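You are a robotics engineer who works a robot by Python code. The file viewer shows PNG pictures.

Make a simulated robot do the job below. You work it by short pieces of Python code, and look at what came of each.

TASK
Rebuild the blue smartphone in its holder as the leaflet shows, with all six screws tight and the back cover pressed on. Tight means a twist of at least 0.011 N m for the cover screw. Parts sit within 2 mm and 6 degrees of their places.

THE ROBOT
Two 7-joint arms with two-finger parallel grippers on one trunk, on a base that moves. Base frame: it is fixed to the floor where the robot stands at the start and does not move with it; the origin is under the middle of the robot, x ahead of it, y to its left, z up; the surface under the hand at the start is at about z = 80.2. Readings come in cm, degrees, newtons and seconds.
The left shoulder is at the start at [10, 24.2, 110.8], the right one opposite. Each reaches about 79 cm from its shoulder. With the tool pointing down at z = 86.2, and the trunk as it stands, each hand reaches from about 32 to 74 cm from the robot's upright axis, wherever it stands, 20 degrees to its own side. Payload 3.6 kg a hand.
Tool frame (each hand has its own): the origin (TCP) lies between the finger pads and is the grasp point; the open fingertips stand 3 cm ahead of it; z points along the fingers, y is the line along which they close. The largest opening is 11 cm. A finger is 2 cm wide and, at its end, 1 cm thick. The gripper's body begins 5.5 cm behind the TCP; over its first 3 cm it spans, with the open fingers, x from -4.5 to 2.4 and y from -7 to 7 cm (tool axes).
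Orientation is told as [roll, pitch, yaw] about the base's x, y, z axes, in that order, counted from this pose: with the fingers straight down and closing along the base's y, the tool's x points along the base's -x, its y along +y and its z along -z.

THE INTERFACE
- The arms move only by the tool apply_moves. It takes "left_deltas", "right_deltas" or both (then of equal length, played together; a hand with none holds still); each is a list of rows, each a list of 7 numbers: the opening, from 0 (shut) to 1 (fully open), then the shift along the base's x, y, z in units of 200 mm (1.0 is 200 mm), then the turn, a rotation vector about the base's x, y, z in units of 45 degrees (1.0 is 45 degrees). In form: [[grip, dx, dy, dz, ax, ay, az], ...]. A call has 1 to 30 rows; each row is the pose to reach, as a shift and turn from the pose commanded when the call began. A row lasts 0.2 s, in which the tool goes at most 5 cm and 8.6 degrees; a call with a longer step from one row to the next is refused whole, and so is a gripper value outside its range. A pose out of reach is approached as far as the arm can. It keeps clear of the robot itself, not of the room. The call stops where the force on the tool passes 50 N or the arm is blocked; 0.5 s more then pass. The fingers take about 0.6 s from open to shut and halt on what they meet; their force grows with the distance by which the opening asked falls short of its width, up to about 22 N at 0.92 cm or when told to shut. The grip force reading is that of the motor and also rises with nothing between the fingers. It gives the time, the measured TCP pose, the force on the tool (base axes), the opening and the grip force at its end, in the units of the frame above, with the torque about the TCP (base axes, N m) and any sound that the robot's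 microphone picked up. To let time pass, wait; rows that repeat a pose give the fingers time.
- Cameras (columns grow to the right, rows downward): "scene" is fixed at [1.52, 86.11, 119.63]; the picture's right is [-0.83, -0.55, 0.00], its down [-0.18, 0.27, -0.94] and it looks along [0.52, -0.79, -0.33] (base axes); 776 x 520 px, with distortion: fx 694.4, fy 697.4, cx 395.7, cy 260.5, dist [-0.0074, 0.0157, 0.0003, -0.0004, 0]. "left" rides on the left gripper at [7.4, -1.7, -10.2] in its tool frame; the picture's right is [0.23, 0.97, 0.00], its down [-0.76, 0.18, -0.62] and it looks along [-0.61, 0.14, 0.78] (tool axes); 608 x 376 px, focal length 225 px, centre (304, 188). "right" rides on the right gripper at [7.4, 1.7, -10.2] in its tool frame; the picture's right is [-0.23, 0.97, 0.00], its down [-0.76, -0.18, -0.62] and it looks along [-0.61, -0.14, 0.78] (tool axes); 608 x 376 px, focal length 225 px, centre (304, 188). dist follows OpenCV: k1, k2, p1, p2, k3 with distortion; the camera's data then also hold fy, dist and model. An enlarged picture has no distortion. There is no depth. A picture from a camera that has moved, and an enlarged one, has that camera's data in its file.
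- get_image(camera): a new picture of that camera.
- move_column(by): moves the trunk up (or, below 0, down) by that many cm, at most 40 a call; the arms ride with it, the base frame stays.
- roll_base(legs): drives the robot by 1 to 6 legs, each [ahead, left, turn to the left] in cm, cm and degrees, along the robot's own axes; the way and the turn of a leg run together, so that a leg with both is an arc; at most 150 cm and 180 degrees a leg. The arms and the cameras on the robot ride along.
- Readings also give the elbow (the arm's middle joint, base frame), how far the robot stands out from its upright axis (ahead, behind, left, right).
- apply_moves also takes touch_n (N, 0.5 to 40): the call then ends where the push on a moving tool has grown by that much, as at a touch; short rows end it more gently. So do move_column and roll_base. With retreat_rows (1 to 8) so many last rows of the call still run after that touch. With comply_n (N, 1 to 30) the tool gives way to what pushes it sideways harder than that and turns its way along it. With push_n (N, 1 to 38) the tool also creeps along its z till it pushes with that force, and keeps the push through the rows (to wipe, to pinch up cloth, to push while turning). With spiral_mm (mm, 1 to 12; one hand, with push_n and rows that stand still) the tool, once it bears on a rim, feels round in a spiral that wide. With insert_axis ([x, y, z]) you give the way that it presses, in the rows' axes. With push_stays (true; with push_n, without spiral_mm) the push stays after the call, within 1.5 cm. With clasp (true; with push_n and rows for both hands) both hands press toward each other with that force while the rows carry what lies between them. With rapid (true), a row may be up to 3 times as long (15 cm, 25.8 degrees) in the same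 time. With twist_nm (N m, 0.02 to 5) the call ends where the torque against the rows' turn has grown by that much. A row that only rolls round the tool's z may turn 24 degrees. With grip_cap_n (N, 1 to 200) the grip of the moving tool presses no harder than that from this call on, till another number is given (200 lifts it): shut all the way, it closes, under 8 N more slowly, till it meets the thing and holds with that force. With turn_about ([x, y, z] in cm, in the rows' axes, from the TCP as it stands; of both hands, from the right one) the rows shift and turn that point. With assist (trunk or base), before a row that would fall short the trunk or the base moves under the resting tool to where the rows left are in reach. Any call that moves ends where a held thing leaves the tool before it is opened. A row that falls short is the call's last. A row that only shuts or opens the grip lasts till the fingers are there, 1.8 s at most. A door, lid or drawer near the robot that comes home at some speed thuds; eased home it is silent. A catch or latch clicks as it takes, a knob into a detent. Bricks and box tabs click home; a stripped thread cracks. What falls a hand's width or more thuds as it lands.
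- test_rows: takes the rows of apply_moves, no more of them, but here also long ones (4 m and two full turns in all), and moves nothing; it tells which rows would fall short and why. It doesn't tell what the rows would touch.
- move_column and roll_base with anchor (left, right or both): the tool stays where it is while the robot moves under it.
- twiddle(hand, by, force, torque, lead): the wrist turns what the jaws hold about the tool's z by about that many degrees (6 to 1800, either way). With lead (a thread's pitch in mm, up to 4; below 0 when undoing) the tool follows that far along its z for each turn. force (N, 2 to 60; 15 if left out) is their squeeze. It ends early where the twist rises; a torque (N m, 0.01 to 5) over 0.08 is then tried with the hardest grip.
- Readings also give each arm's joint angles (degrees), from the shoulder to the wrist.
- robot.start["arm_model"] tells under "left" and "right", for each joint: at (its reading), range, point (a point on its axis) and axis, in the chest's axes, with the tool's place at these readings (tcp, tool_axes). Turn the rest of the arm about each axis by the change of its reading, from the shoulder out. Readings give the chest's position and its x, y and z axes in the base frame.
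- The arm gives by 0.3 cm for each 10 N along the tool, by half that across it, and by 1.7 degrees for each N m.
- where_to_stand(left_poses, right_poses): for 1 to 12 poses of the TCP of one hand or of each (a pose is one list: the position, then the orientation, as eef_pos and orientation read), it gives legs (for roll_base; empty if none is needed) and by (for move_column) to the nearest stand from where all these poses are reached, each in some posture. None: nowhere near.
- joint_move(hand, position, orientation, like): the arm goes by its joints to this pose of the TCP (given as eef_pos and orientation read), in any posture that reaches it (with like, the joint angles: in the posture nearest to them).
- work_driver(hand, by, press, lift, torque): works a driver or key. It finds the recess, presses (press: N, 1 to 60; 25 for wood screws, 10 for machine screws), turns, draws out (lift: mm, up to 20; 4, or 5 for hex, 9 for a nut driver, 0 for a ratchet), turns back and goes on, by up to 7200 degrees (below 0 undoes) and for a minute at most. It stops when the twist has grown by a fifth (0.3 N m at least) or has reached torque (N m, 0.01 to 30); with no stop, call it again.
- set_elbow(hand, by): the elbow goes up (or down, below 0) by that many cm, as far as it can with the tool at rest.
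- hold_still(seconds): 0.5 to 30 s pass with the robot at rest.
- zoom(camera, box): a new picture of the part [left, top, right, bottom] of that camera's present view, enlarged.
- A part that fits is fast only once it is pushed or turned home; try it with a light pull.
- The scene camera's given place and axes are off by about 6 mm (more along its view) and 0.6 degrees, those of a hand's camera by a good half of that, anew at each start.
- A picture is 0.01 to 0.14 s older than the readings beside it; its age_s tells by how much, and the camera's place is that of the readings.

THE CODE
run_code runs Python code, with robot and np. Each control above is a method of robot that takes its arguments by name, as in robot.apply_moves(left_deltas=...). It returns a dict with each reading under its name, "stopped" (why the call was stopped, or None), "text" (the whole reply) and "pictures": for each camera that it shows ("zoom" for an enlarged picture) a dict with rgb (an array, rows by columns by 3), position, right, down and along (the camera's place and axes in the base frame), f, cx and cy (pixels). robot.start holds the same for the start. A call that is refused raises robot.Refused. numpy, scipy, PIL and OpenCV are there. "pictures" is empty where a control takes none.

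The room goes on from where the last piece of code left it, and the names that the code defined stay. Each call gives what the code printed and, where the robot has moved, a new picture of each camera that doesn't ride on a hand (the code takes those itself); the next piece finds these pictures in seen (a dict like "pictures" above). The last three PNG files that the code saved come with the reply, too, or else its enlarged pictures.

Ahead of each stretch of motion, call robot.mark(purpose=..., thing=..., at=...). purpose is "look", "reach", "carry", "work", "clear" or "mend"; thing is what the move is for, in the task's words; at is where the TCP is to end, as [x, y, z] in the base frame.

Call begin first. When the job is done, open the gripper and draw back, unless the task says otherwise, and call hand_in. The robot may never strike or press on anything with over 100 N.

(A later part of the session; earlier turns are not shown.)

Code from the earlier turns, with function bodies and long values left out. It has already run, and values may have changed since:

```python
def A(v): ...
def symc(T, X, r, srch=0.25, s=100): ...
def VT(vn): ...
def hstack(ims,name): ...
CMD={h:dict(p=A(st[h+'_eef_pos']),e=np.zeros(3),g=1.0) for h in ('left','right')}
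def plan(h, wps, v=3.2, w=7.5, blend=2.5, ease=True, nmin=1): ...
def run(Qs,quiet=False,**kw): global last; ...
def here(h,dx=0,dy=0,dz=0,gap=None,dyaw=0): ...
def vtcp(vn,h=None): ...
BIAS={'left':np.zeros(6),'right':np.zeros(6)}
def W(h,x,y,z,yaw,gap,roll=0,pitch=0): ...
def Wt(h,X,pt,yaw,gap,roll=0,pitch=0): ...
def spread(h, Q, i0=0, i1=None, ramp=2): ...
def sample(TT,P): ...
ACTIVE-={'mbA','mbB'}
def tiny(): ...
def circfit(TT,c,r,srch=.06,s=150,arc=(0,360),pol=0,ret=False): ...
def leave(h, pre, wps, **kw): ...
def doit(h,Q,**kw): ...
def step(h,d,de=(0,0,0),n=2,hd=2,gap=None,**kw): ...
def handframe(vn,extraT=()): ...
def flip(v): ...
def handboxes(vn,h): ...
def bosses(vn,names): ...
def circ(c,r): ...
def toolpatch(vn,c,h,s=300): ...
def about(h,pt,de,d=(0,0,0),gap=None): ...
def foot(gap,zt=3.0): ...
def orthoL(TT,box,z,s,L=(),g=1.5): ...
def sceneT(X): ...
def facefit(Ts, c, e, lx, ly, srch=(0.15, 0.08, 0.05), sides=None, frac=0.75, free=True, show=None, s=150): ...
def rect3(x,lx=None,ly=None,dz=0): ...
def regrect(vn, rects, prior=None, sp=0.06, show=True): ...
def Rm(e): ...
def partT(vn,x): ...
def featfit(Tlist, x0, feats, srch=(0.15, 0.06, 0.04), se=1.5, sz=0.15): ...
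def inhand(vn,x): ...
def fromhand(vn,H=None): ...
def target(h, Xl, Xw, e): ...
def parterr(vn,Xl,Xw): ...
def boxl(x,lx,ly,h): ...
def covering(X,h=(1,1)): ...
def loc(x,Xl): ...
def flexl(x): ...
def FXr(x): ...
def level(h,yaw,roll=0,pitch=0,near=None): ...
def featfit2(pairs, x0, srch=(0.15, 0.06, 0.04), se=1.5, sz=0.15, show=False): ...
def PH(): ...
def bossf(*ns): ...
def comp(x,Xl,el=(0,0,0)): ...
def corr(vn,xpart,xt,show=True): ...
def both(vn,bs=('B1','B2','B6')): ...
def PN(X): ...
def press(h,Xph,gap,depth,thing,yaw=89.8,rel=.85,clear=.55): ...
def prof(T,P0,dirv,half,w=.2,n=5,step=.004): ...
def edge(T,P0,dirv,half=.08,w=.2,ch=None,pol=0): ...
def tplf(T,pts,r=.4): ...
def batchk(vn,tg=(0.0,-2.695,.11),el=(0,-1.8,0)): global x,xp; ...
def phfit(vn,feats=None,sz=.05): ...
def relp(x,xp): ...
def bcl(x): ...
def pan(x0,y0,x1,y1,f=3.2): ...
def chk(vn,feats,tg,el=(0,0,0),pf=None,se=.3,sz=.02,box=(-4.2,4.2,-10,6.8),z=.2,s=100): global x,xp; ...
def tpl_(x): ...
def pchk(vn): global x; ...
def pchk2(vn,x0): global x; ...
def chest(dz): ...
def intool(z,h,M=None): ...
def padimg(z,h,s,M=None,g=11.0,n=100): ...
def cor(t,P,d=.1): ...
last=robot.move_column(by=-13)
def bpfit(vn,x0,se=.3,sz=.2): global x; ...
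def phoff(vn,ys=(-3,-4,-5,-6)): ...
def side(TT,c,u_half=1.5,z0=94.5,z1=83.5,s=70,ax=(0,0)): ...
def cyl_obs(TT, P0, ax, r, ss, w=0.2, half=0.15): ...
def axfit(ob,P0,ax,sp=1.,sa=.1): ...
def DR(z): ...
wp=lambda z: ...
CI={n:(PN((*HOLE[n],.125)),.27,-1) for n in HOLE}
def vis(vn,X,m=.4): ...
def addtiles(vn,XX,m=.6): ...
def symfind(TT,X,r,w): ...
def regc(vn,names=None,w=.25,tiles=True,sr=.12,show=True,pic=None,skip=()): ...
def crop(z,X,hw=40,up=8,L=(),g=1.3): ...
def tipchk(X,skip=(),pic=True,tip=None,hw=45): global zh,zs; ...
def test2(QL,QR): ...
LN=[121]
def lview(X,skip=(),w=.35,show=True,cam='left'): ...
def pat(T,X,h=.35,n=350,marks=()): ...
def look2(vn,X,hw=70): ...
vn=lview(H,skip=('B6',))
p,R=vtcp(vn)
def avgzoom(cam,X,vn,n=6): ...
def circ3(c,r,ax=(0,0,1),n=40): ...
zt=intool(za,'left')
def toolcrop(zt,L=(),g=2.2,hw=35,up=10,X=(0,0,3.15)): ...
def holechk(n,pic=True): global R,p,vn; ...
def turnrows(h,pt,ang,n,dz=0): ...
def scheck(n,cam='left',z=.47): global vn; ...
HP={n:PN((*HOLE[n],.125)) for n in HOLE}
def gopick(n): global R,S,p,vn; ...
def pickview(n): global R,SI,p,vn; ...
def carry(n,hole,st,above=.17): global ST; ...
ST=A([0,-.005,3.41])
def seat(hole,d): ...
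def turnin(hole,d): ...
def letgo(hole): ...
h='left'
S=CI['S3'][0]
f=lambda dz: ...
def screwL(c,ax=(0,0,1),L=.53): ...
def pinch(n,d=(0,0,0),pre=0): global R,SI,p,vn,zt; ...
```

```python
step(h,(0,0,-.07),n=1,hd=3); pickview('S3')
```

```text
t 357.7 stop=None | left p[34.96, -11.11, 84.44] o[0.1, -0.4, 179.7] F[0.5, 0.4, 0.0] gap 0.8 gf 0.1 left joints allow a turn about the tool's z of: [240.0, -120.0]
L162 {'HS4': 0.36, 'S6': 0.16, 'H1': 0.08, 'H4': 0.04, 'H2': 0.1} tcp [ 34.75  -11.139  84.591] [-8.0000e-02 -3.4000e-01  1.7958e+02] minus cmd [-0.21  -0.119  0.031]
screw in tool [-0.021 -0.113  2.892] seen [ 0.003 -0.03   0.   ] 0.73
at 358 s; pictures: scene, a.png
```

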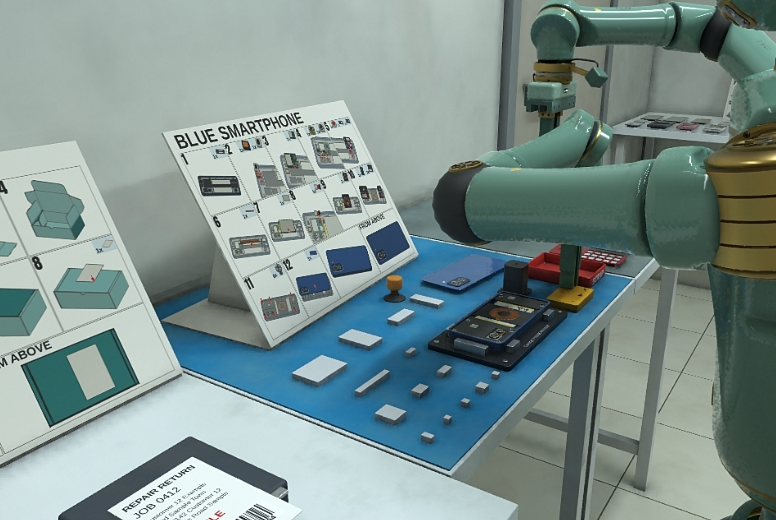

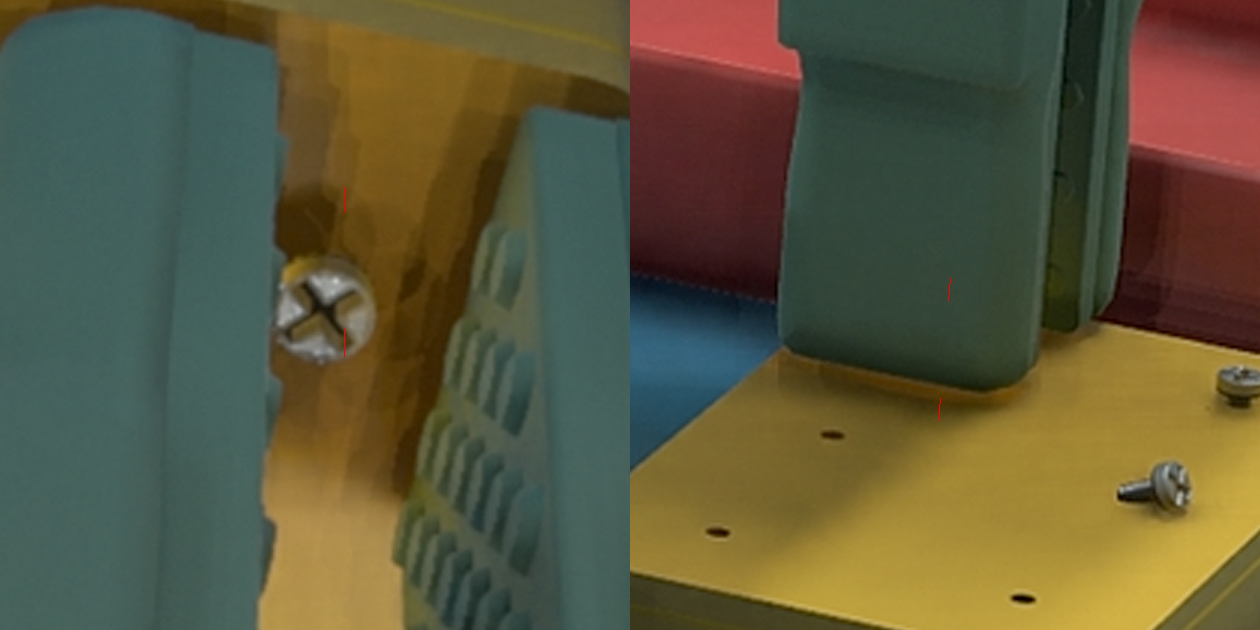

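```python
step(h,(-.01,.05,0),n=1,hd=2); pickview('S3')
```

```text
t 358.4 stop=None | left p[34.87, -11.07, 84.6] o[0.1, -0.4, 179.7] F[1.0, 0.1, -0.5] gap 0.8 gf 0.1 left joints allow a turn about the tool's z of: [240.0, -120.0]
L163 {'HS4': 0.14, 'S6': 0.1, 'H1': 0.11, 'H4': 0.19, 'H2': 0.07} tcp [ 34.677 -11.024  84.548] [-1.5000e-01 -3.3000e-01  1.7953e+02] minus cmd [-0.273 -0.054 -0.012]
screw in tool [0.052 0.004 2.848] seen [0.01  0.008 0.   ] 0.59
at 358 s; pictures: scene, a.png
```

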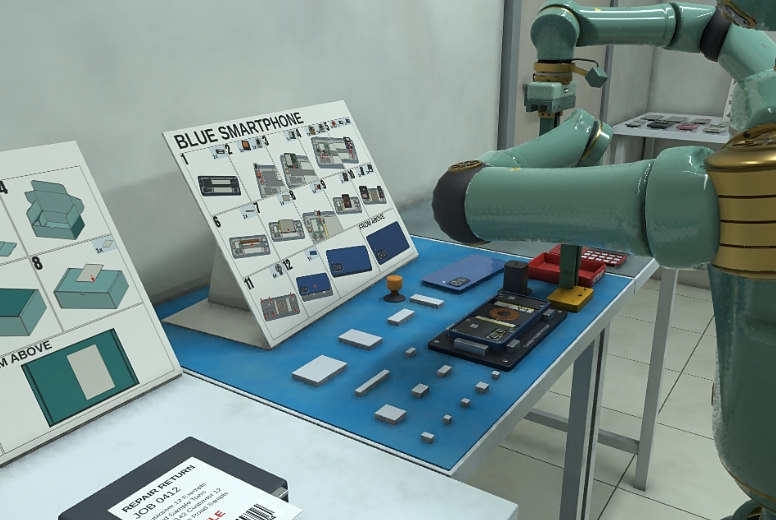

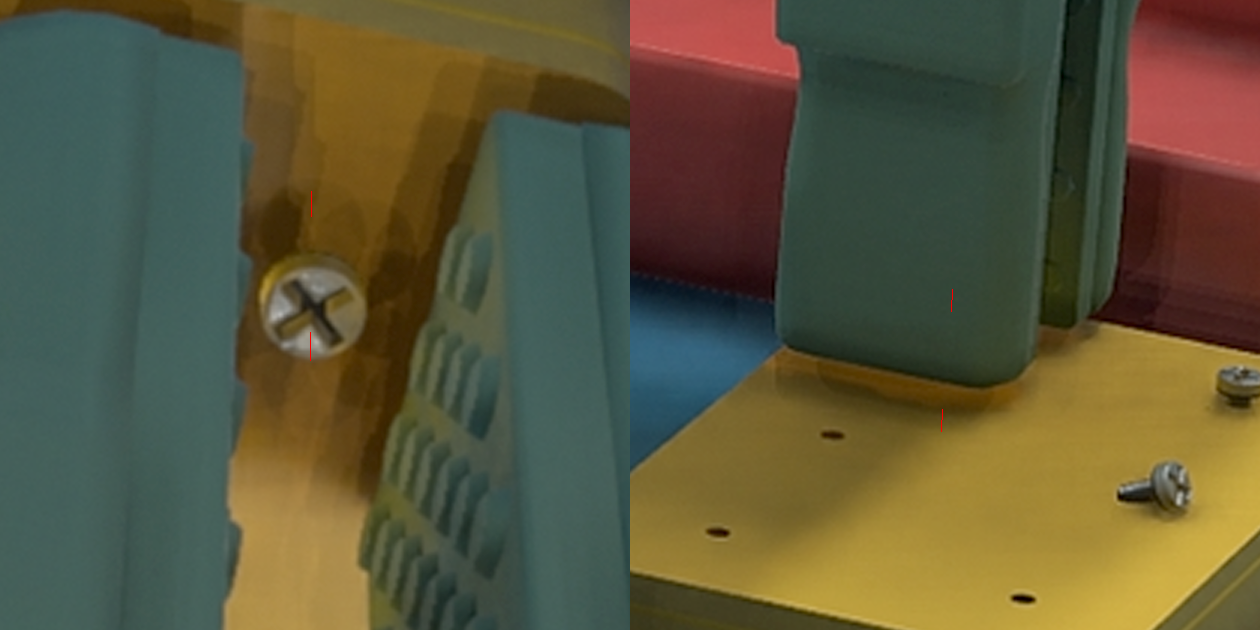

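```python
def pinch(n,g=.24):
    global vn,p,R,SI,zt
    run({'left':A([here('left',gap=g)]*2)}); print(last.get('left_mean force'))
    vn=lview(S,skip=(n,)); p,R=vtcp(vn); SI=R.T@(S-p); print('block axis / head top in tool',np.round(SI,3))
    zt=intool(avgzoom('left',p+R@A([0,0,3.2]),vn,4),'left'); Hh=R.T@(A([S[0],S[1],81.45])-p)
    hstack([toolcrop(zt,hw=35,g=1.7),toolcrop(zt,screwL((SI[0],0,SI[2]))[:2]+[circ3(Hh,.1)],hw=35,g=1.7)],'a.png')
pinch('S3')
```

```text
t 359.4 stop=None | left p[35.02, -10.99, 84.53] o[0.0, -0.5, 179.8] F[0.0, -0.9, 0.2] gap 0.37 gf 2.5 left joints allow a turn about the tool's z of: [240.0, -120.0]
[0.16, -0.53, 0.09]
L164 {'HS4': 0.25, 'H1': 0.09, 'H4': 0.09, 'H2': 0.0} tcp [ 34.713 -10.973  84.522] [-7.0000e-02 -4.4000e-01  1.7955e+02] minus cmd [-0.237 -0.003 -0.038]
block axis / head top in tool [0.022 0.051 2.821]
at 359 s; pictures: scene, a.png
```

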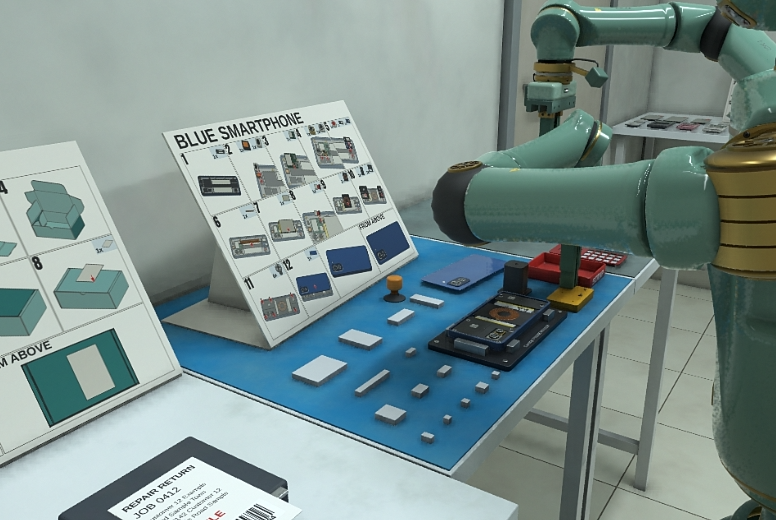

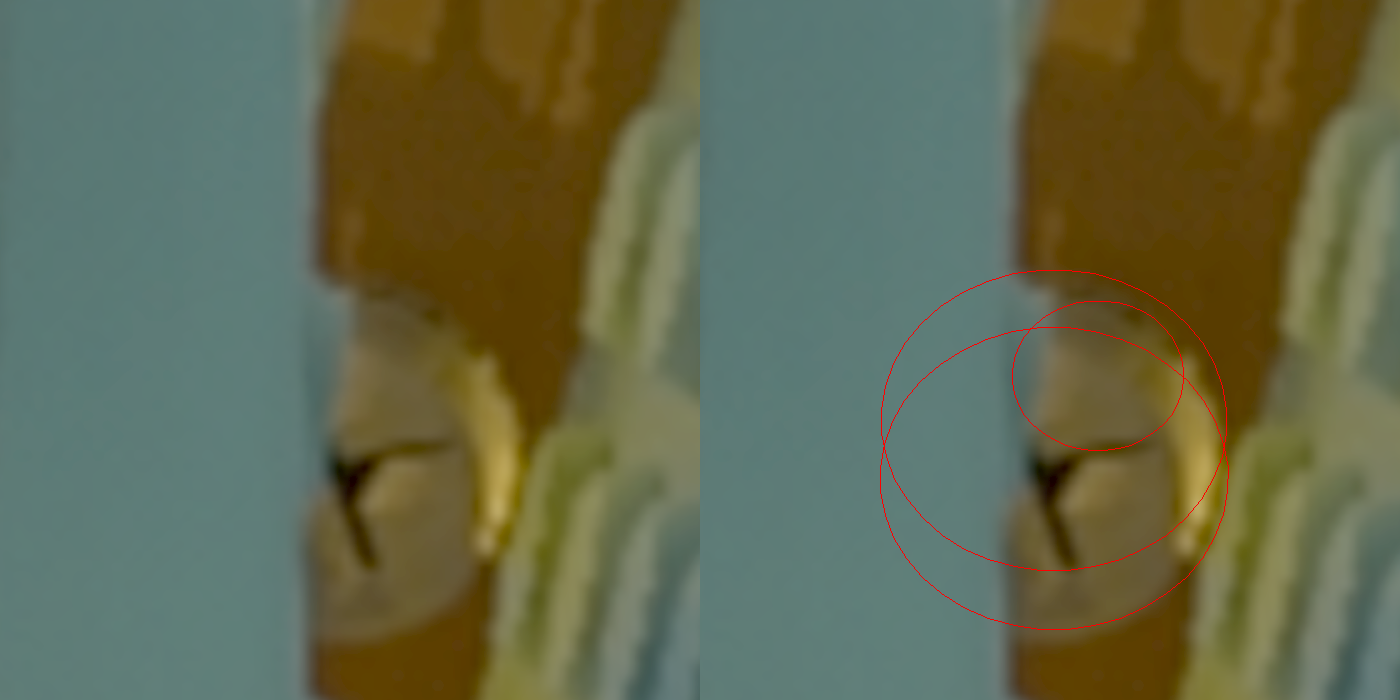

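```python
H=HP['B2']; robot.mark(purpose='carry',thing='screw',at=[H[0],H[1],85.78])
run({h:A([here(h,0,-.03,.1),here(h,0,-.03,.3),here(h,0,-.02,.6),here(h,0,0,.9)])})
def heldview(c=(0,0,2.86),ax=(0,0,1)):
    global zt,vn,p,R
    vn=lview(vtcp('L%d'%LN[0])[0]-[0,0,3],show=False); p,R=vtcp(vn)
    zt=intool(avgzoom('left',p+R@A([0,0,3.2]),vn,4),'left'); hstack([toolcrop(zt,hw=35,g=1.7),toolcrop(zt,screwL(c,ax),hw=35,g=1.7)],'a.png')
heldview()
zz=[sceneT(p+R@A([0,0,3.2]))[0] for i in range(3)]; zs=dict(zz[0]); zs['rgb']=np.mean([z['rgb'].astype(float) for z in zz],0).astype(np.uint8)
crop(zs,p+R@A([0,0,3.2]),hw=70,up=5,g=1.5).save('b.png')
```

```text
t 360.6 stop=None | left p[34.93, -11.1, 85.43] o[-0.1, -0.5, 179.8] F[0.2, -0.4, 0.3] gap 0.37 gf 2.4 left joints allow a turn about the tool's z of: [240.0, -130.0]
at 361 s; pictures: scene, a.png, b.png
```

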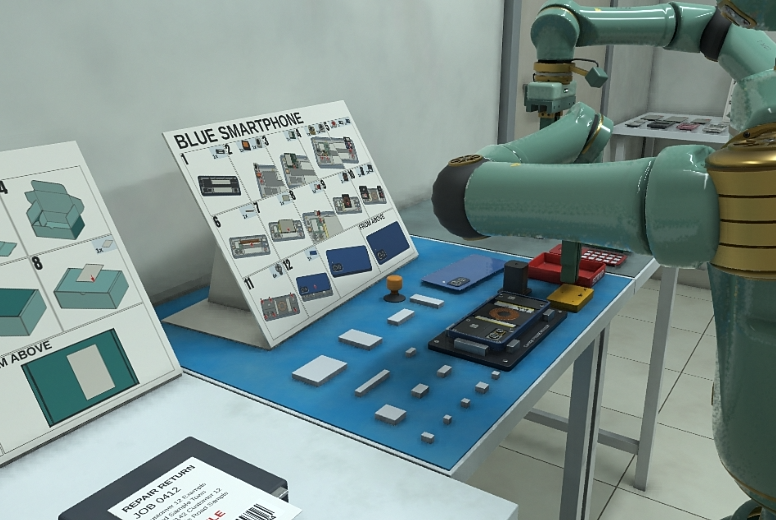

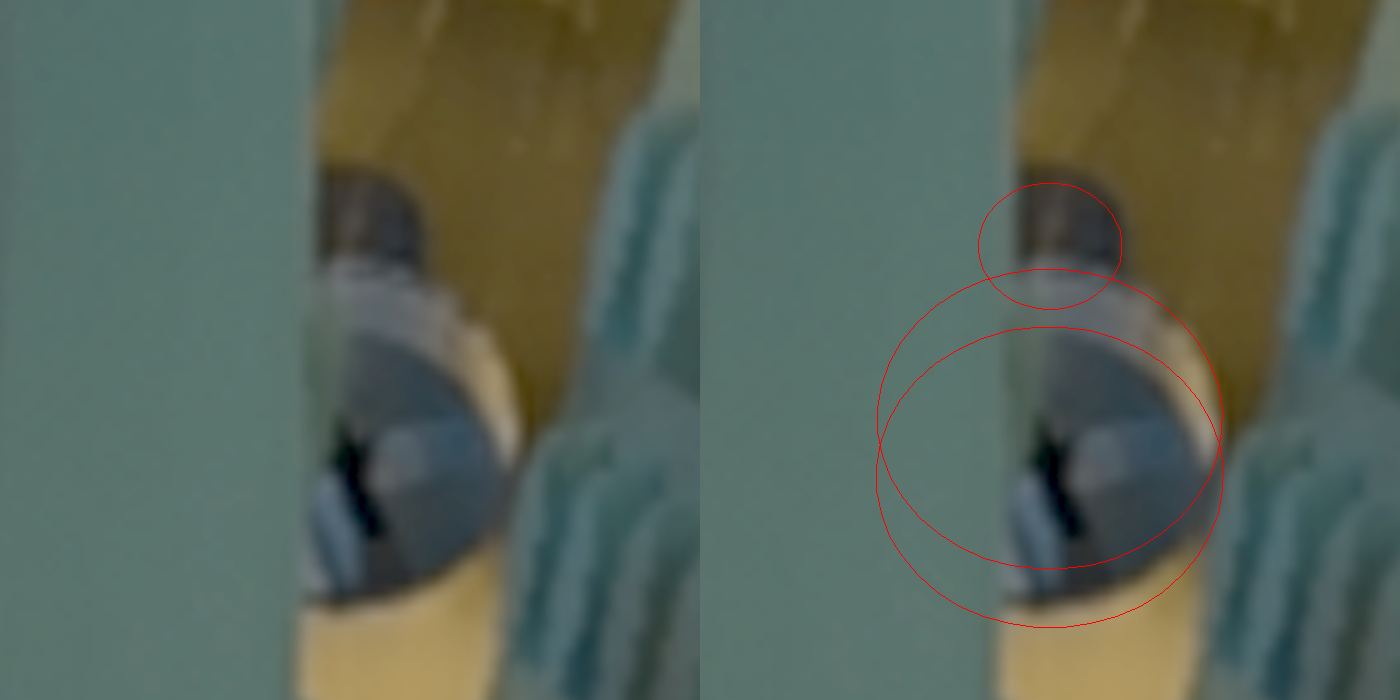

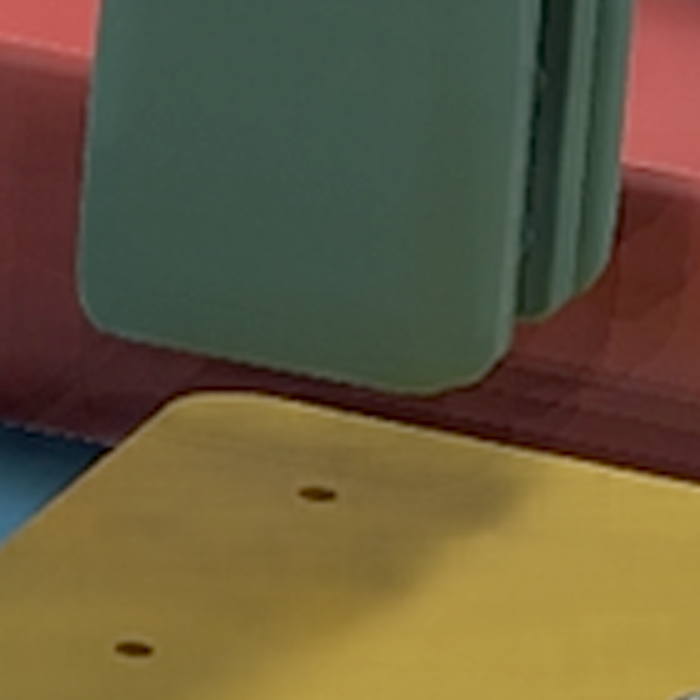

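```python
CMD[h]['e']=A([.05,-.42,179.7]); BIAS['left']=A([.07,.025,.01,0,0,.1])
def carry(n,hole,st,above=.25,g=.24,pre=True):
    global ST
    ST=A(st)
    if n in CI: X=CI.pop(n)[0]; ACTIVE.discard(n); CI['H'+n[1]]=(A([X[0],X[1],81.445]),.093,1)
    H=HP[hole]; robot.mark(purpose='carry',thing='screw',at=[H[0],H[1],85.78])
    f=lambda dz:Wt('left',H+[0,0,dz],ST,180,g)
    c=CMD['left']['p']; u=(H-c)[:2]; u/=np.linalg.norm(u)
    wps=[np.r_[c[:2]+u*1.0,87.6,here('left')[3:]],np.r_[f(1.9)[:2]-u*.7,f(1.9)[2:]],f(.85)]
    Q=leave('left',[(0,0,.15),(0,0,.4),(0,0,.9)],wps,blend=1.5) if pre else plan('left',wps,blend=1.5)
    Q=spread('left',Q,2 if pre else 0,len(Q)-1); Q=np.concatenate([Q,[f(.5),f(above+.08),f(above),f(above),f(above)]]); doit('left',Q)
    return holechk(hole)
d=carry('S3','B2',(.02,0,3.39),pre=False)
```

```text
t 363.8 stop=None | left p[40.65, 10.69, 86.03] o[0.1, 0.3, -179.8] F[0.7, 0.3, -0.5] gap 0.37 gf 2.4 left joints allow a turn about the tool's z of: [230.0, -150.0]
L166 {'B1': 0.15, 'B4': 0.1, 'HS1': 0.09, 'HS2': 0.12, 'HS3': 0.25, 'coil': 0.19, 'S6': 0.12, 'H1': 0.09, 'len1': 0.21, 'H4': 0.07, 'H2': 0.05, 'H3': 0.03} tcp [40.518 10.684 86.184] [ 0.0000e+00  1.2000e-01 -1.7994e+02] minus cmd [-0.163 -0.016  0.003]
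L166 to go [ 0.086 -0.009 -0.263] tip-cmd [-0.156 -0.016  0.003] rpy [ 0.0000e+00  1.2000e-01 -1.7994e+02]
at 364 s; pictures: scene, a.png
```

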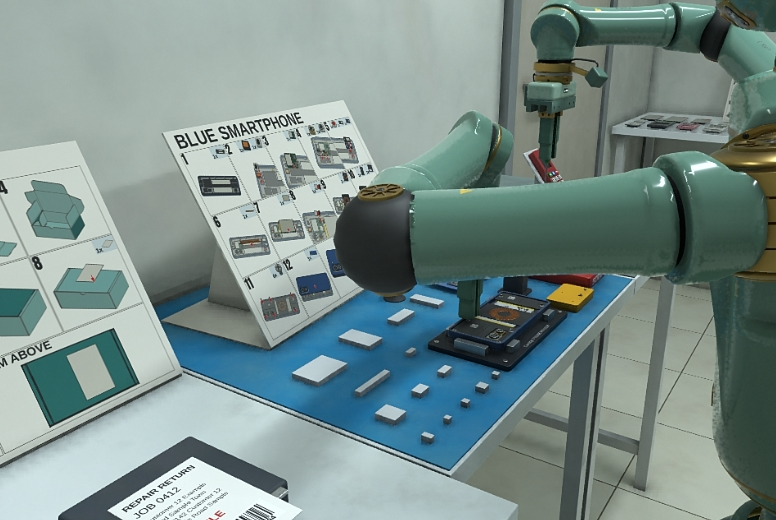

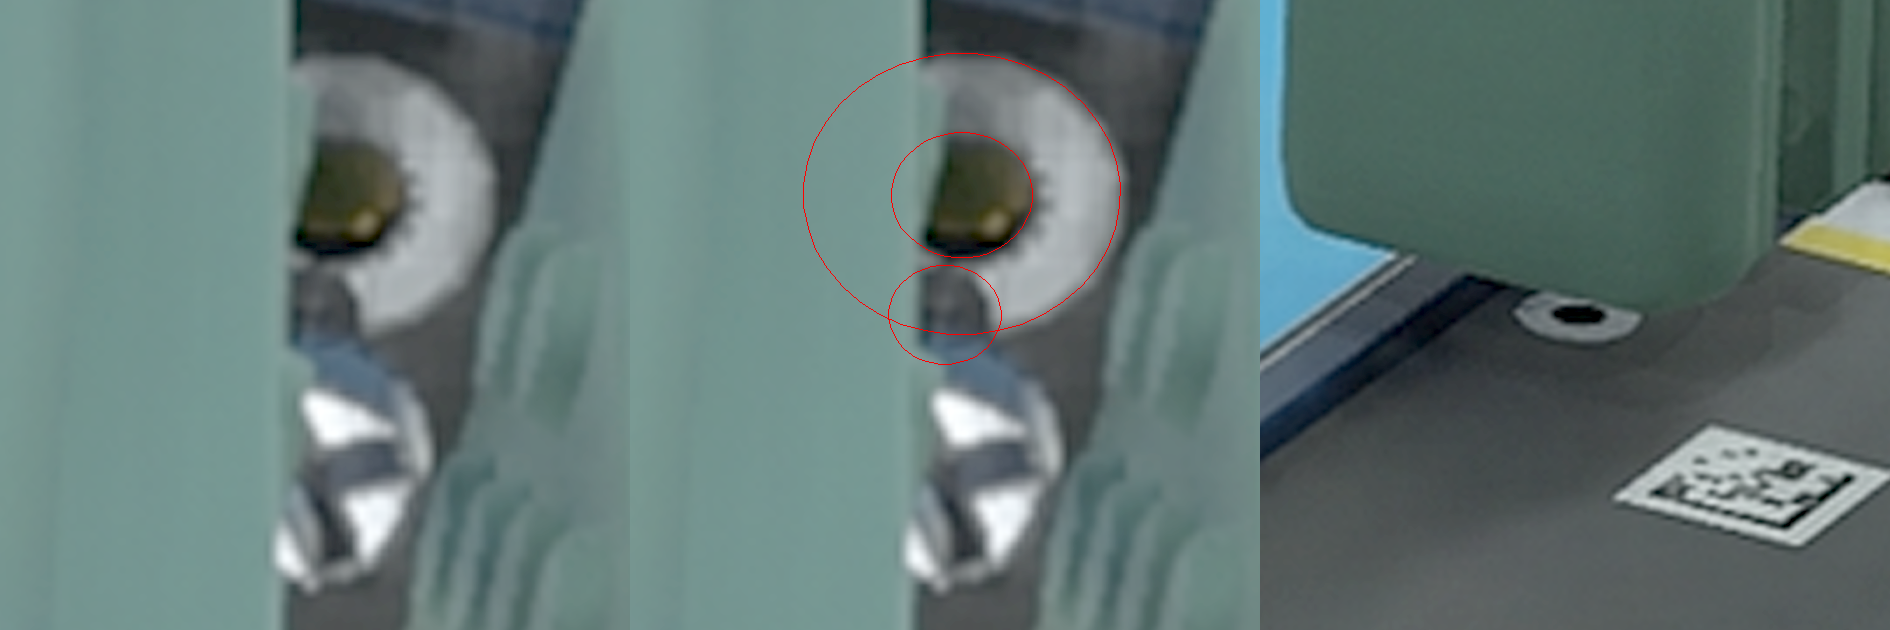

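```python
ST=A([.02,-.01,3.39]); step(h,(.09,-.005,-.19),n=2,hd=2); print(last['left_mean force']); d=holechk('B2')
```

```text
t 364.7 stop=None | left p[40.7, 10.68, 85.89] o[0.1, 0.3, -179.8] F[-0.5, -0.5, 0.2] gap 0.37 gf 2.1 left joints allow a turn about the tool's z of: [230.0, -150.0]
[-0.18, 0.06, 0.17]
L167 {'B1': 0.18, 'B4': 0.08, 'HS1': 0.07, 'HS2': 0.15, 'HS3': 0.24, 'HS4': 0.14, 'coil': 0.14, 'S6': 0.08, 'H1': 0.12, 'len1': 0.2, 'len2': 0.05, 'H4': 0.12, 'H2': 0.07, 'H3': 0.02} tcp [40.655 10.637 85.935] [-1.0000e-02  5.0000e-02 -1.7993e+02] minus cmd [-0.117 -0.058 -0.056]
L167 to go [-0.046  0.027 -0.014] tip-cmd [-0.114 -0.057 -0.056] rpy [-1.0000e-02  5.0000e-02 -1.7993e+02]
at 365 s; pictures: scene, a.png
```

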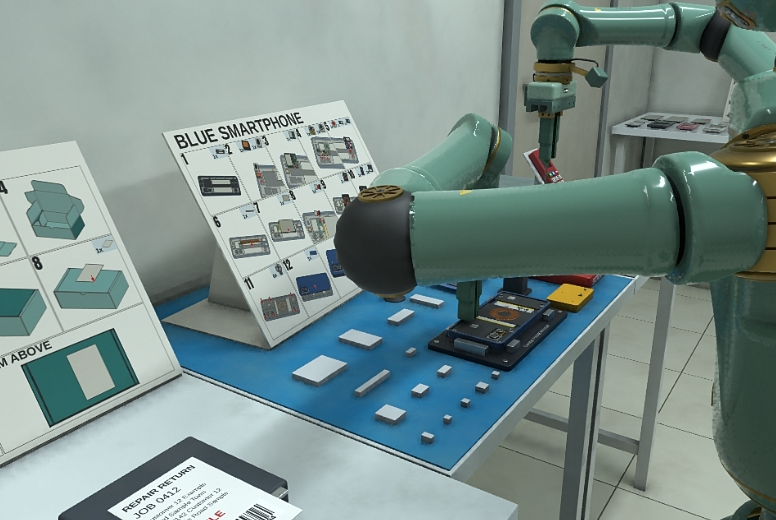

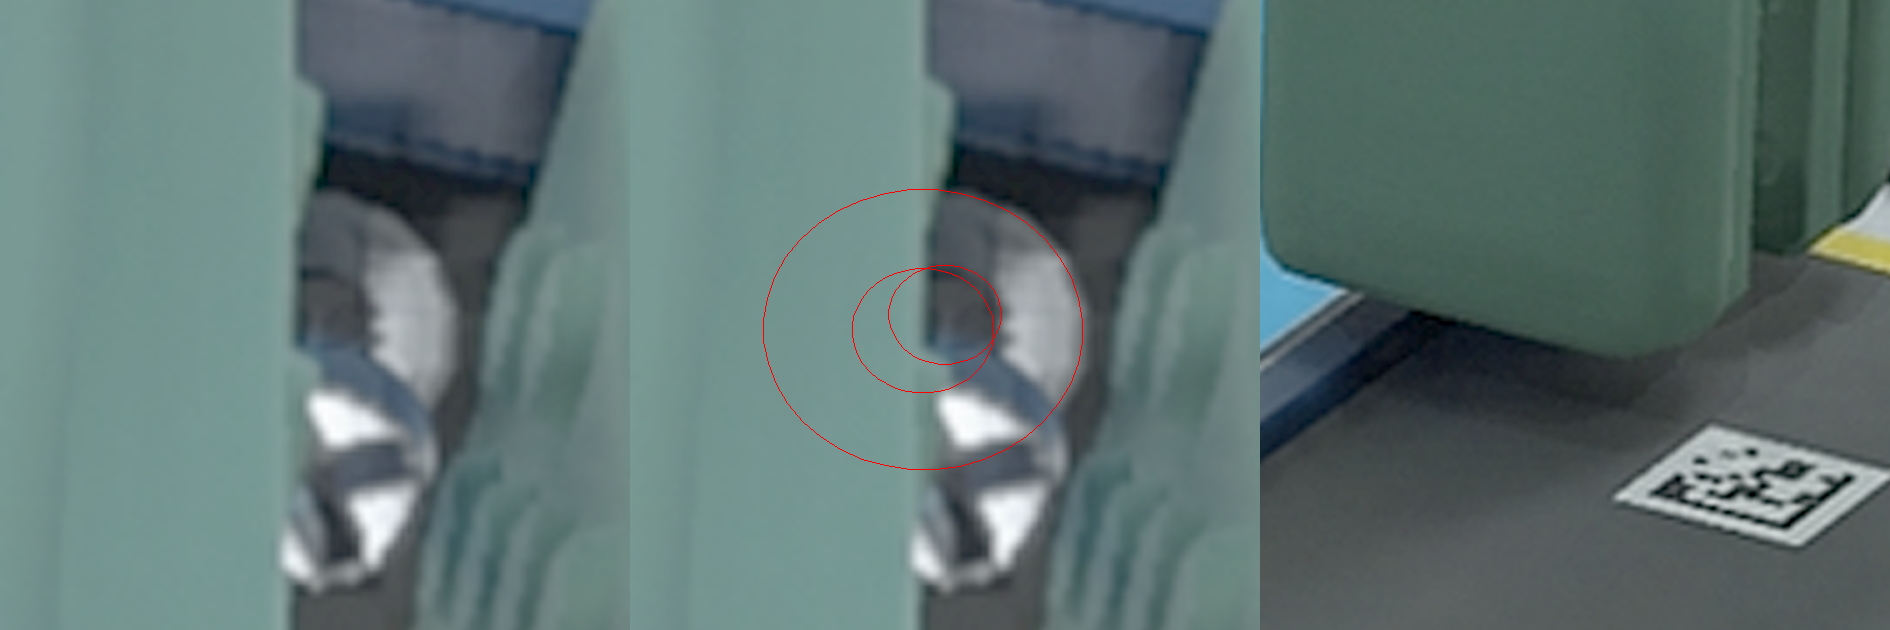

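```python
step(h,(-.025,.012,-.17),n=2,hd=2); print(last['left_mean force']); d=holechk('B2')
```

```text
t 365.6 stop=None | left p[40.71, 10.68, 85.79] o[0.1, 0.3, -179.8] F[-0.3, -0.2, -1.2] gap 0.37 gf 1.8 left joints allow a turn about the tool's z of: [230.0, -150.0]
[-0.38, -0.2, -0.16]
L168 {'B1': 0.21, 'B4': 0.09, 'HS1': 0.19, 'HS2': 0.26, 'HS3': 0.13, 'coil': 0.31, 'S6': 0.06, 'H1': 0.11, 'len1': 0.08, 'len2': 0.22, 'H4': 0.03, 'H2': 0.08, 'H3': 0.06} tcp [40.633 10.596 85.755] [ 8.0000e-02  3.0000e-02 -1.7993e+02] minus cmd [-0.114 -0.111 -0.066]
L168 to go [-0.023  0.074  0.166] tip-cmd [-0.112 -0.116 -0.066] rpy [ 8.0000e-02  3.0000e-02 -1.7993e+02]
at 366 s; pictures: scene, a.png
```

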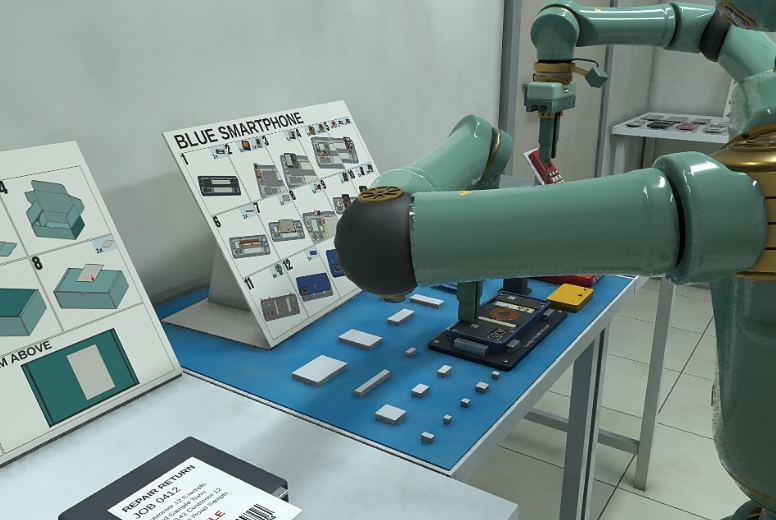

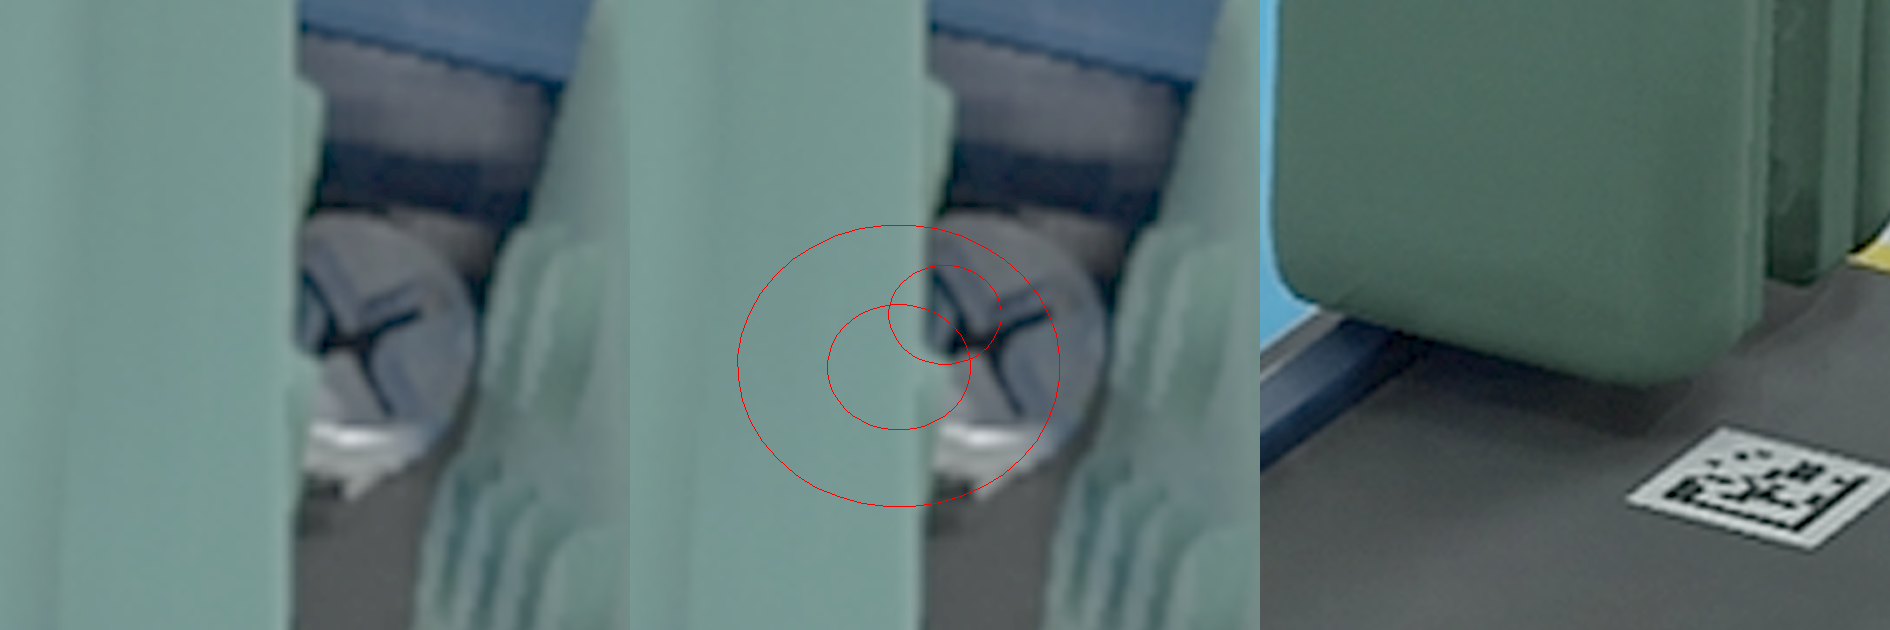

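```python
PHF=('B1','B2','B4','coil','len1','len2'); PHL={'B1':(3.1,5.85,.125),'B2':(3.1,2.1,.125),'B4':(-3.1,5.85,.125),'coil':(0,-2.36,.175),'len1':(-1.91,4.645,.25),'len2':(-1.9,3.0,.25)}
def phone_shift(vn,skip=()):
    regc(vn,skip=PHF,w=.15,tiles=False); T=VT(vn); out={}
    for n in PHF:
        if n in CI and n not in skip:
            X,r,pol=CI[n]
            try:
                X0=symc(T,X,r*1.15,.15)[0] if r<.5 else X; c,rr,e,k=circfit(T,X0,r,srch=.09 if r>.5 else .04,pol=pol); out[n]=c-X; print(n,np.round(c-X,3)[:2],round(rr,3),round(e,4),k)
            except Exception as ex: pass
    return out
for v in ('L167','L168'): o=phone_shift(v,('B2',))
p,R=vtcp('L168'); za=avgzoom('left',p+R@A([0,0,3.2]),'L168',8); zt=intool(za,'left')
def ax_(deg): return (-np.sin(np.radians(deg)),0,np.cos(np.radians(deg)))
hstack([toolcrop(zt,hw=35,up=9,g=1.7,X=(.1,.05,3.1)),toolcrop(zt,screwL((.3,0,2.83),ax_(48)),hw=35,up=9,g=1.7,X=(.1,.05,3.1)),toolcrop(zt,screwL((.25,0,2.93),ax_(65)),hw=35,up=9,g=1.7,X=(.1,.05,3.1))],'a.png')
```

```text
L167 {'HS1': 0.01, 'HS2': 0.06, 'HS3': 0.2, 'S6': 0.05, 'H1': 0.09, 'H4': 0.07, 'H2': 0.03, 'H3': 0.03} tcp [40.653 10.653 85.91 ] [ 7.0000e-02  2.0000e-02 -1.7991e+02] minus cmd [-0.119 -0.042 -0.081]
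B1 [ 0.022 -0.009] 0.258 0.0016 60
B4 [0.033 0.01 ] 0.258 0.0026 60
coil [0.004 0.031] 0.908 0.0014 56
len1 [ 0.146 -0.109] 0.219 0.009 38
len2 [0.108 0.097] 0.179 0.009 53
L168 {'HS1': 0.02, 'HS2': 0.07, 'HS3': 0.21, 'S6': 0.08, 'H1': 0.08, 'H4': 0.03, 'H2': 0.06, 'H3': 0.04} tcp [40.615 10.586 85.762] [ 5.0000e-02  7.0000e-02 -1.7991e+02] minus cmd [-0.132 -0.121 -0.059]
B1 [-0.044 -0.016] 0.259 0.0017 60
B4 [-0.032 -0.014] 0.258 0.0027 60
coil [-0.04   0.011] 0.907 0.0015 53
len1 [ 0.1   -0.112] 0.221 0.0103 45
len2 [-0.066 -0.068] 0.164 0.0082 47
at 366 s; pictures: a.png
```

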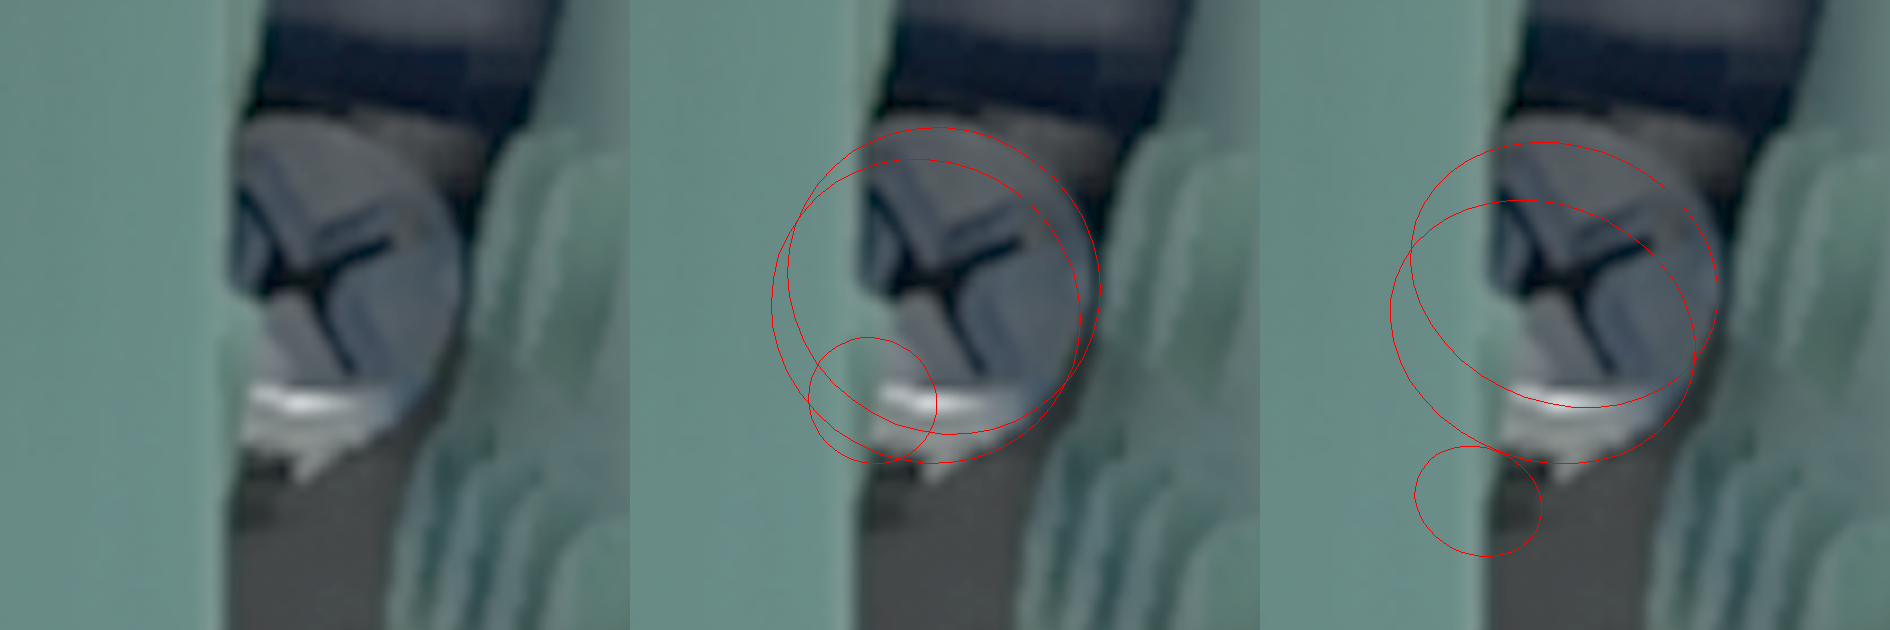

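```python
for v in ('R18','R19','R21','R16','L122','L134'):
    T=VT(v); o=[]
    for y in (-5.5,-6.5,-7.5,-9.5):
        try:
            if sample(T,A([[[35.7,y,81.45],[36.1,y,81.45]]]))[1].all(): o.append((y,round(35.87+edge(T,(35.87,y,81.45),(1,0,0),w=.2),3)))
        except Exception as ex: pass
    print(v,o)
hstack([orthoL(VT('R18'),(30.5,37,-12.5,-4),81.45,90)],'a.png')
```

```text
R18 [(-5.5, 35.844), (-6.5, 35.837), (-7.5, 35.838), (-9.5, 35.831)]
R19 [(-5.5, 35.847), (-6.5, 35.843), (-7.5, 35.842), (-9.5, 35.836)]
R21 [(-5.5, 35.848), (-6.5, 35.845), (-7.5, 35.843), (-9.5, 35.837)]
R16 [(-6.5, 35.84), (-7.5, 35.836), (-9.5, 35.829)]
L122 [(-5.5, 35.827), (-6.5, 35.884), (-7.5, 35.881), (-9.5, 35.874)]
L134 [(-6.5, 35.839), (-7.5, 35.833), (-9.5, 35.826)]
at 366 s; pictures: a.png
```

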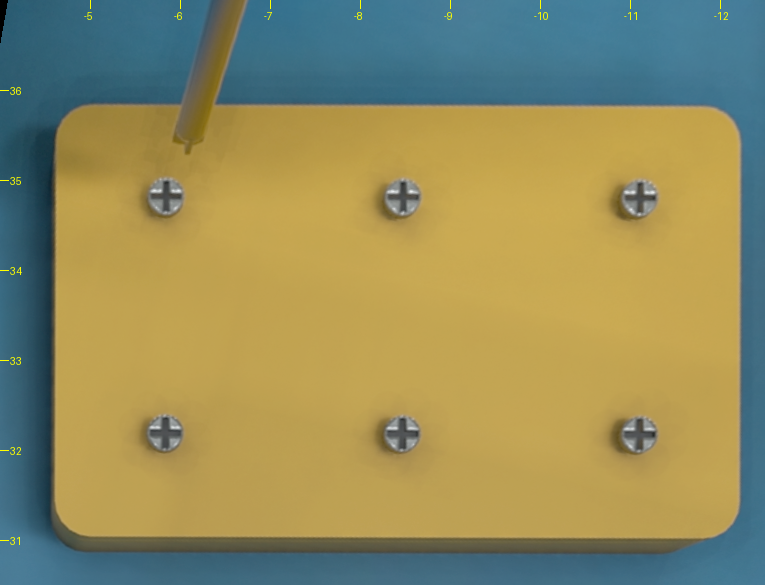

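```python
h='left'; BIAS['left']=A([.22,.035,.01,0,-.1,.1])
robot.mark(purpose='mend',thing='screw',at=[36.4,-5.82,84.5])
f=lambda dz:W(h,36.45,-5.82,81.445+3.03+dz,180,.24)
Q=leave(h,[(0,0,.15),(0,0,.4)],[here(h,.3,0,1.2),W(h,42.4,7,87.1,180,.24),W(h,42,-1,87.1,180,.24),W(h,37.3,-4.6,86.8,180,.24),f(1.0)],blend=1.5,v=2.6)
Q=np.concatenate([Q,[f(.55),f(.33),f(.25),f(.25),f(.25)]]); doit(h,Q)
def tiltview(c,deg,skip=('B2',)):
    global zt,vn,p,R
    vn=lview(A([35.84,-5.82,81.45]),skip=skip+PHF); p,R=vtcp(vn)
    zt=intool(avgzoom('left',p+R@A([0,0,3.2]),vn,6),'left'); E=[(A([[35.84,-6.5,81.445],[35.84,-5.2,81.445]])-p)@R]
    print('edge in tool',np.round(R.T@(A([35.84,p[1],81.445])-p),3))
    hstack([toolcrop(zt,hw=45,up=7,g=1.7,X=(.1,.05,3.1)),toolcrop(zt,screwL(c,ax_(deg))+E,hw=45,up=7,g=1.7,X=(.1,.05,3.1))],'a.png')
tiltview((.28,0,2.93),63)
```

```text
t 369.3 stop=None | left p[36.69, -5.72, 84.66] o[0.1, 0.3, -179.8] F[-0.4, -0.2, 0.0] gap 0.37 gf 1.8 left joints allow a turn about the tool's z of: [240.0, -130.0]
L169 {'HS3': 0.07, 'HS4': 0.42, 'S6': 0.05, 'H1': 0.16, 'H4': 0.08, 'H2': 0.17, 'H3': 0.05} tcp [36.469 -5.771 84.713] [ 2.0000e-02  1.2000e-01 -1.7983e+02] minus cmd [-0.201  0.014 -0.022]
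edge in tool [-6.360e-01 -3.000e-03  3.266e+00]
at 369 s; pictures: scene, a.png
```

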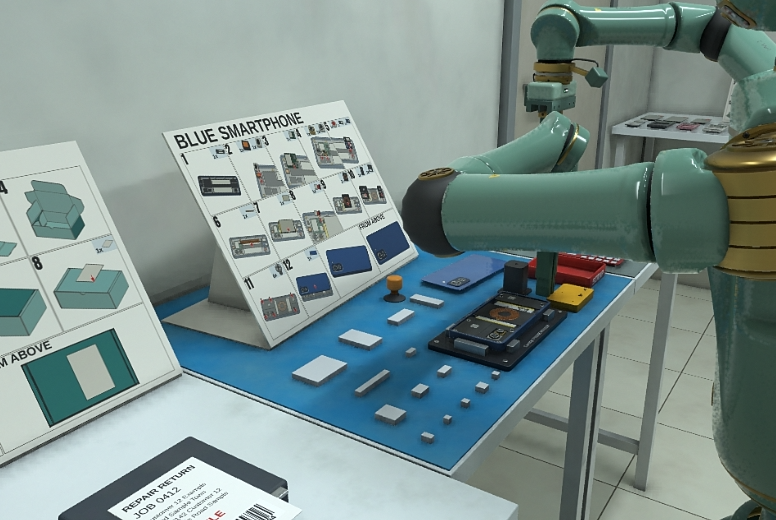

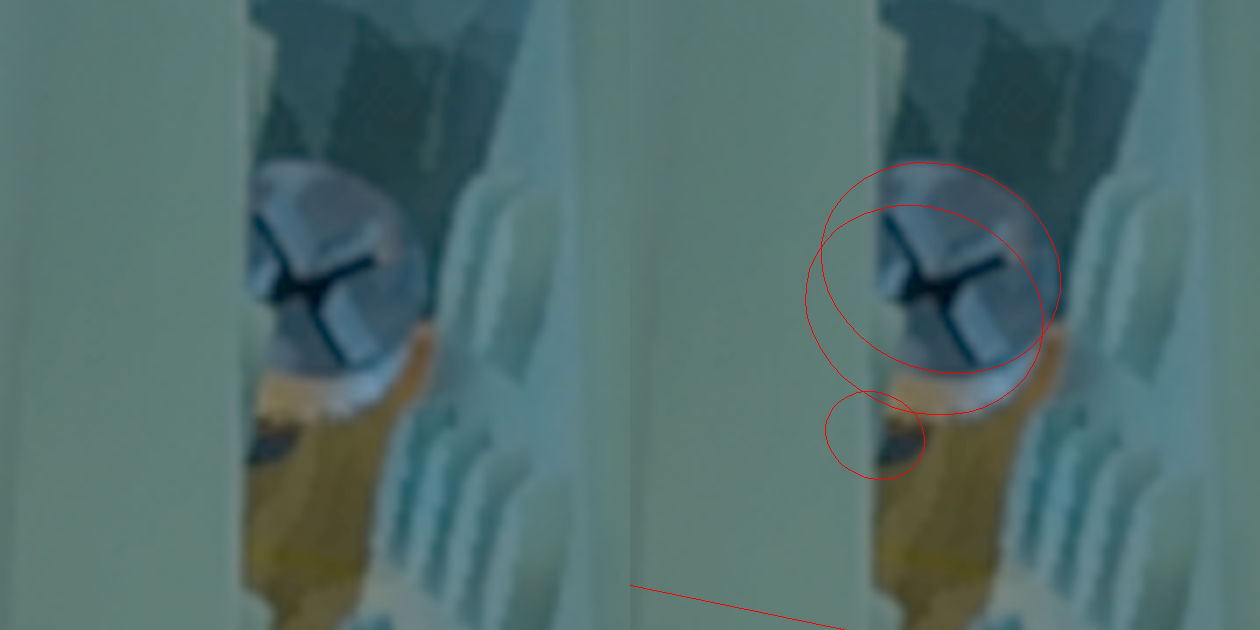

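```python
tiltview((0.28,0,2.93),62)
```

```text
L170 {'HS3': 0.21, 'HS4': 0.19, 'S6': 0.1, 'H1': 0.08, 'H4': 0.16, 'H3': 0.09} tcp [36.467 -5.777 84.683] [ 8.0000e-02  1.2000e-01 -1.7983e+02] minus cmd [-0.203  0.008 -0.052]
edge in tool [-0.634 -0.007  3.237]
at 369 s; pictures: a.png
```

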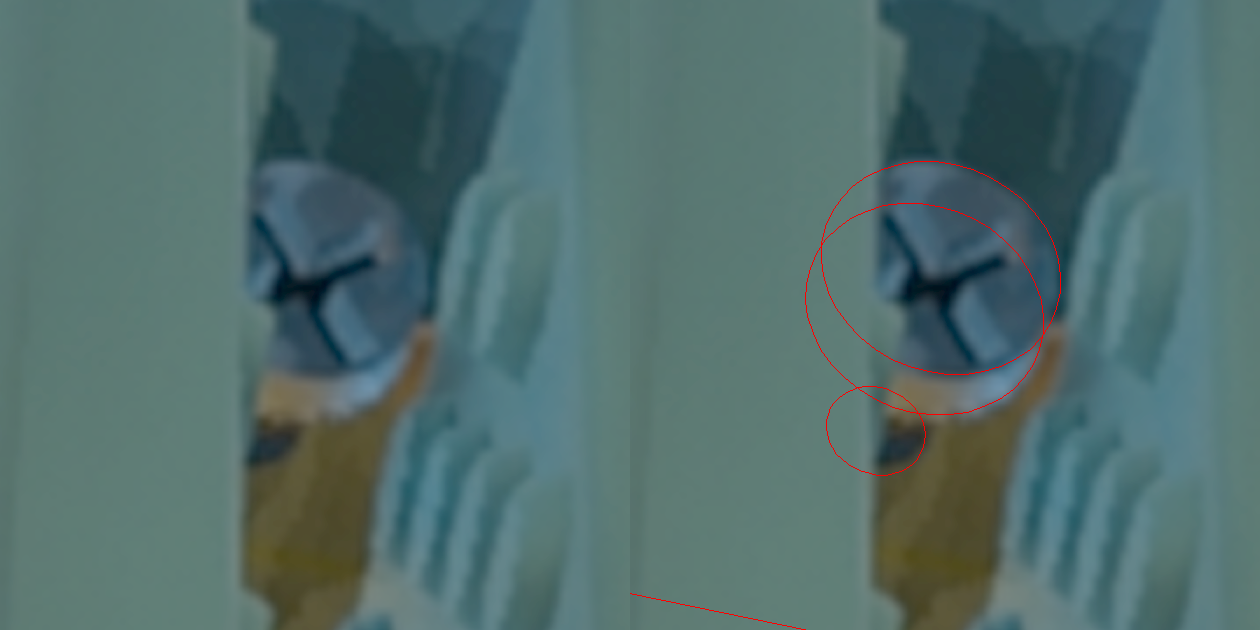

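```python
robot.mark(purpose='mend',thing='screw',at=[35.75,-5.78,84.75])
run({'left':A([here('left',-.08,0,-.12),here('left',-.25,0,-.19),here('left',-.42,0,-.19),here('left',-.42,0,-.19),here('left',-.42,0,-.19)])}); print(last['left_mean force'])
tiltview((0.28,0,2.93),62)
```

```text
t 370.4 stop=None | left p[36.16, -5.8, 84.5] o[0.1, 0.3, -179.8] F[0.2, 0.2, -0.2] gap 0.37 gf 1.9 left joints allow a turn about the tool's z of: [240.0, -130.0]
[-0.37, -0.06, -0.13]
L171 {'HS3': 0.09, 'HS4': 0.25, 'S6': 0.07, 'H1': 0.04, 'H4': 0.14, 'H2': 0.37, 'H3': 0.04} tcp [36.011 -5.783 84.573] [ 1.500e-01  1.700e-01 -1.798e+02] minus cmd [-0.239  0.002  0.028]
edge in tool [-0.18  -0.009  3.127]
at 370 s; pictures: scene, a.png
```

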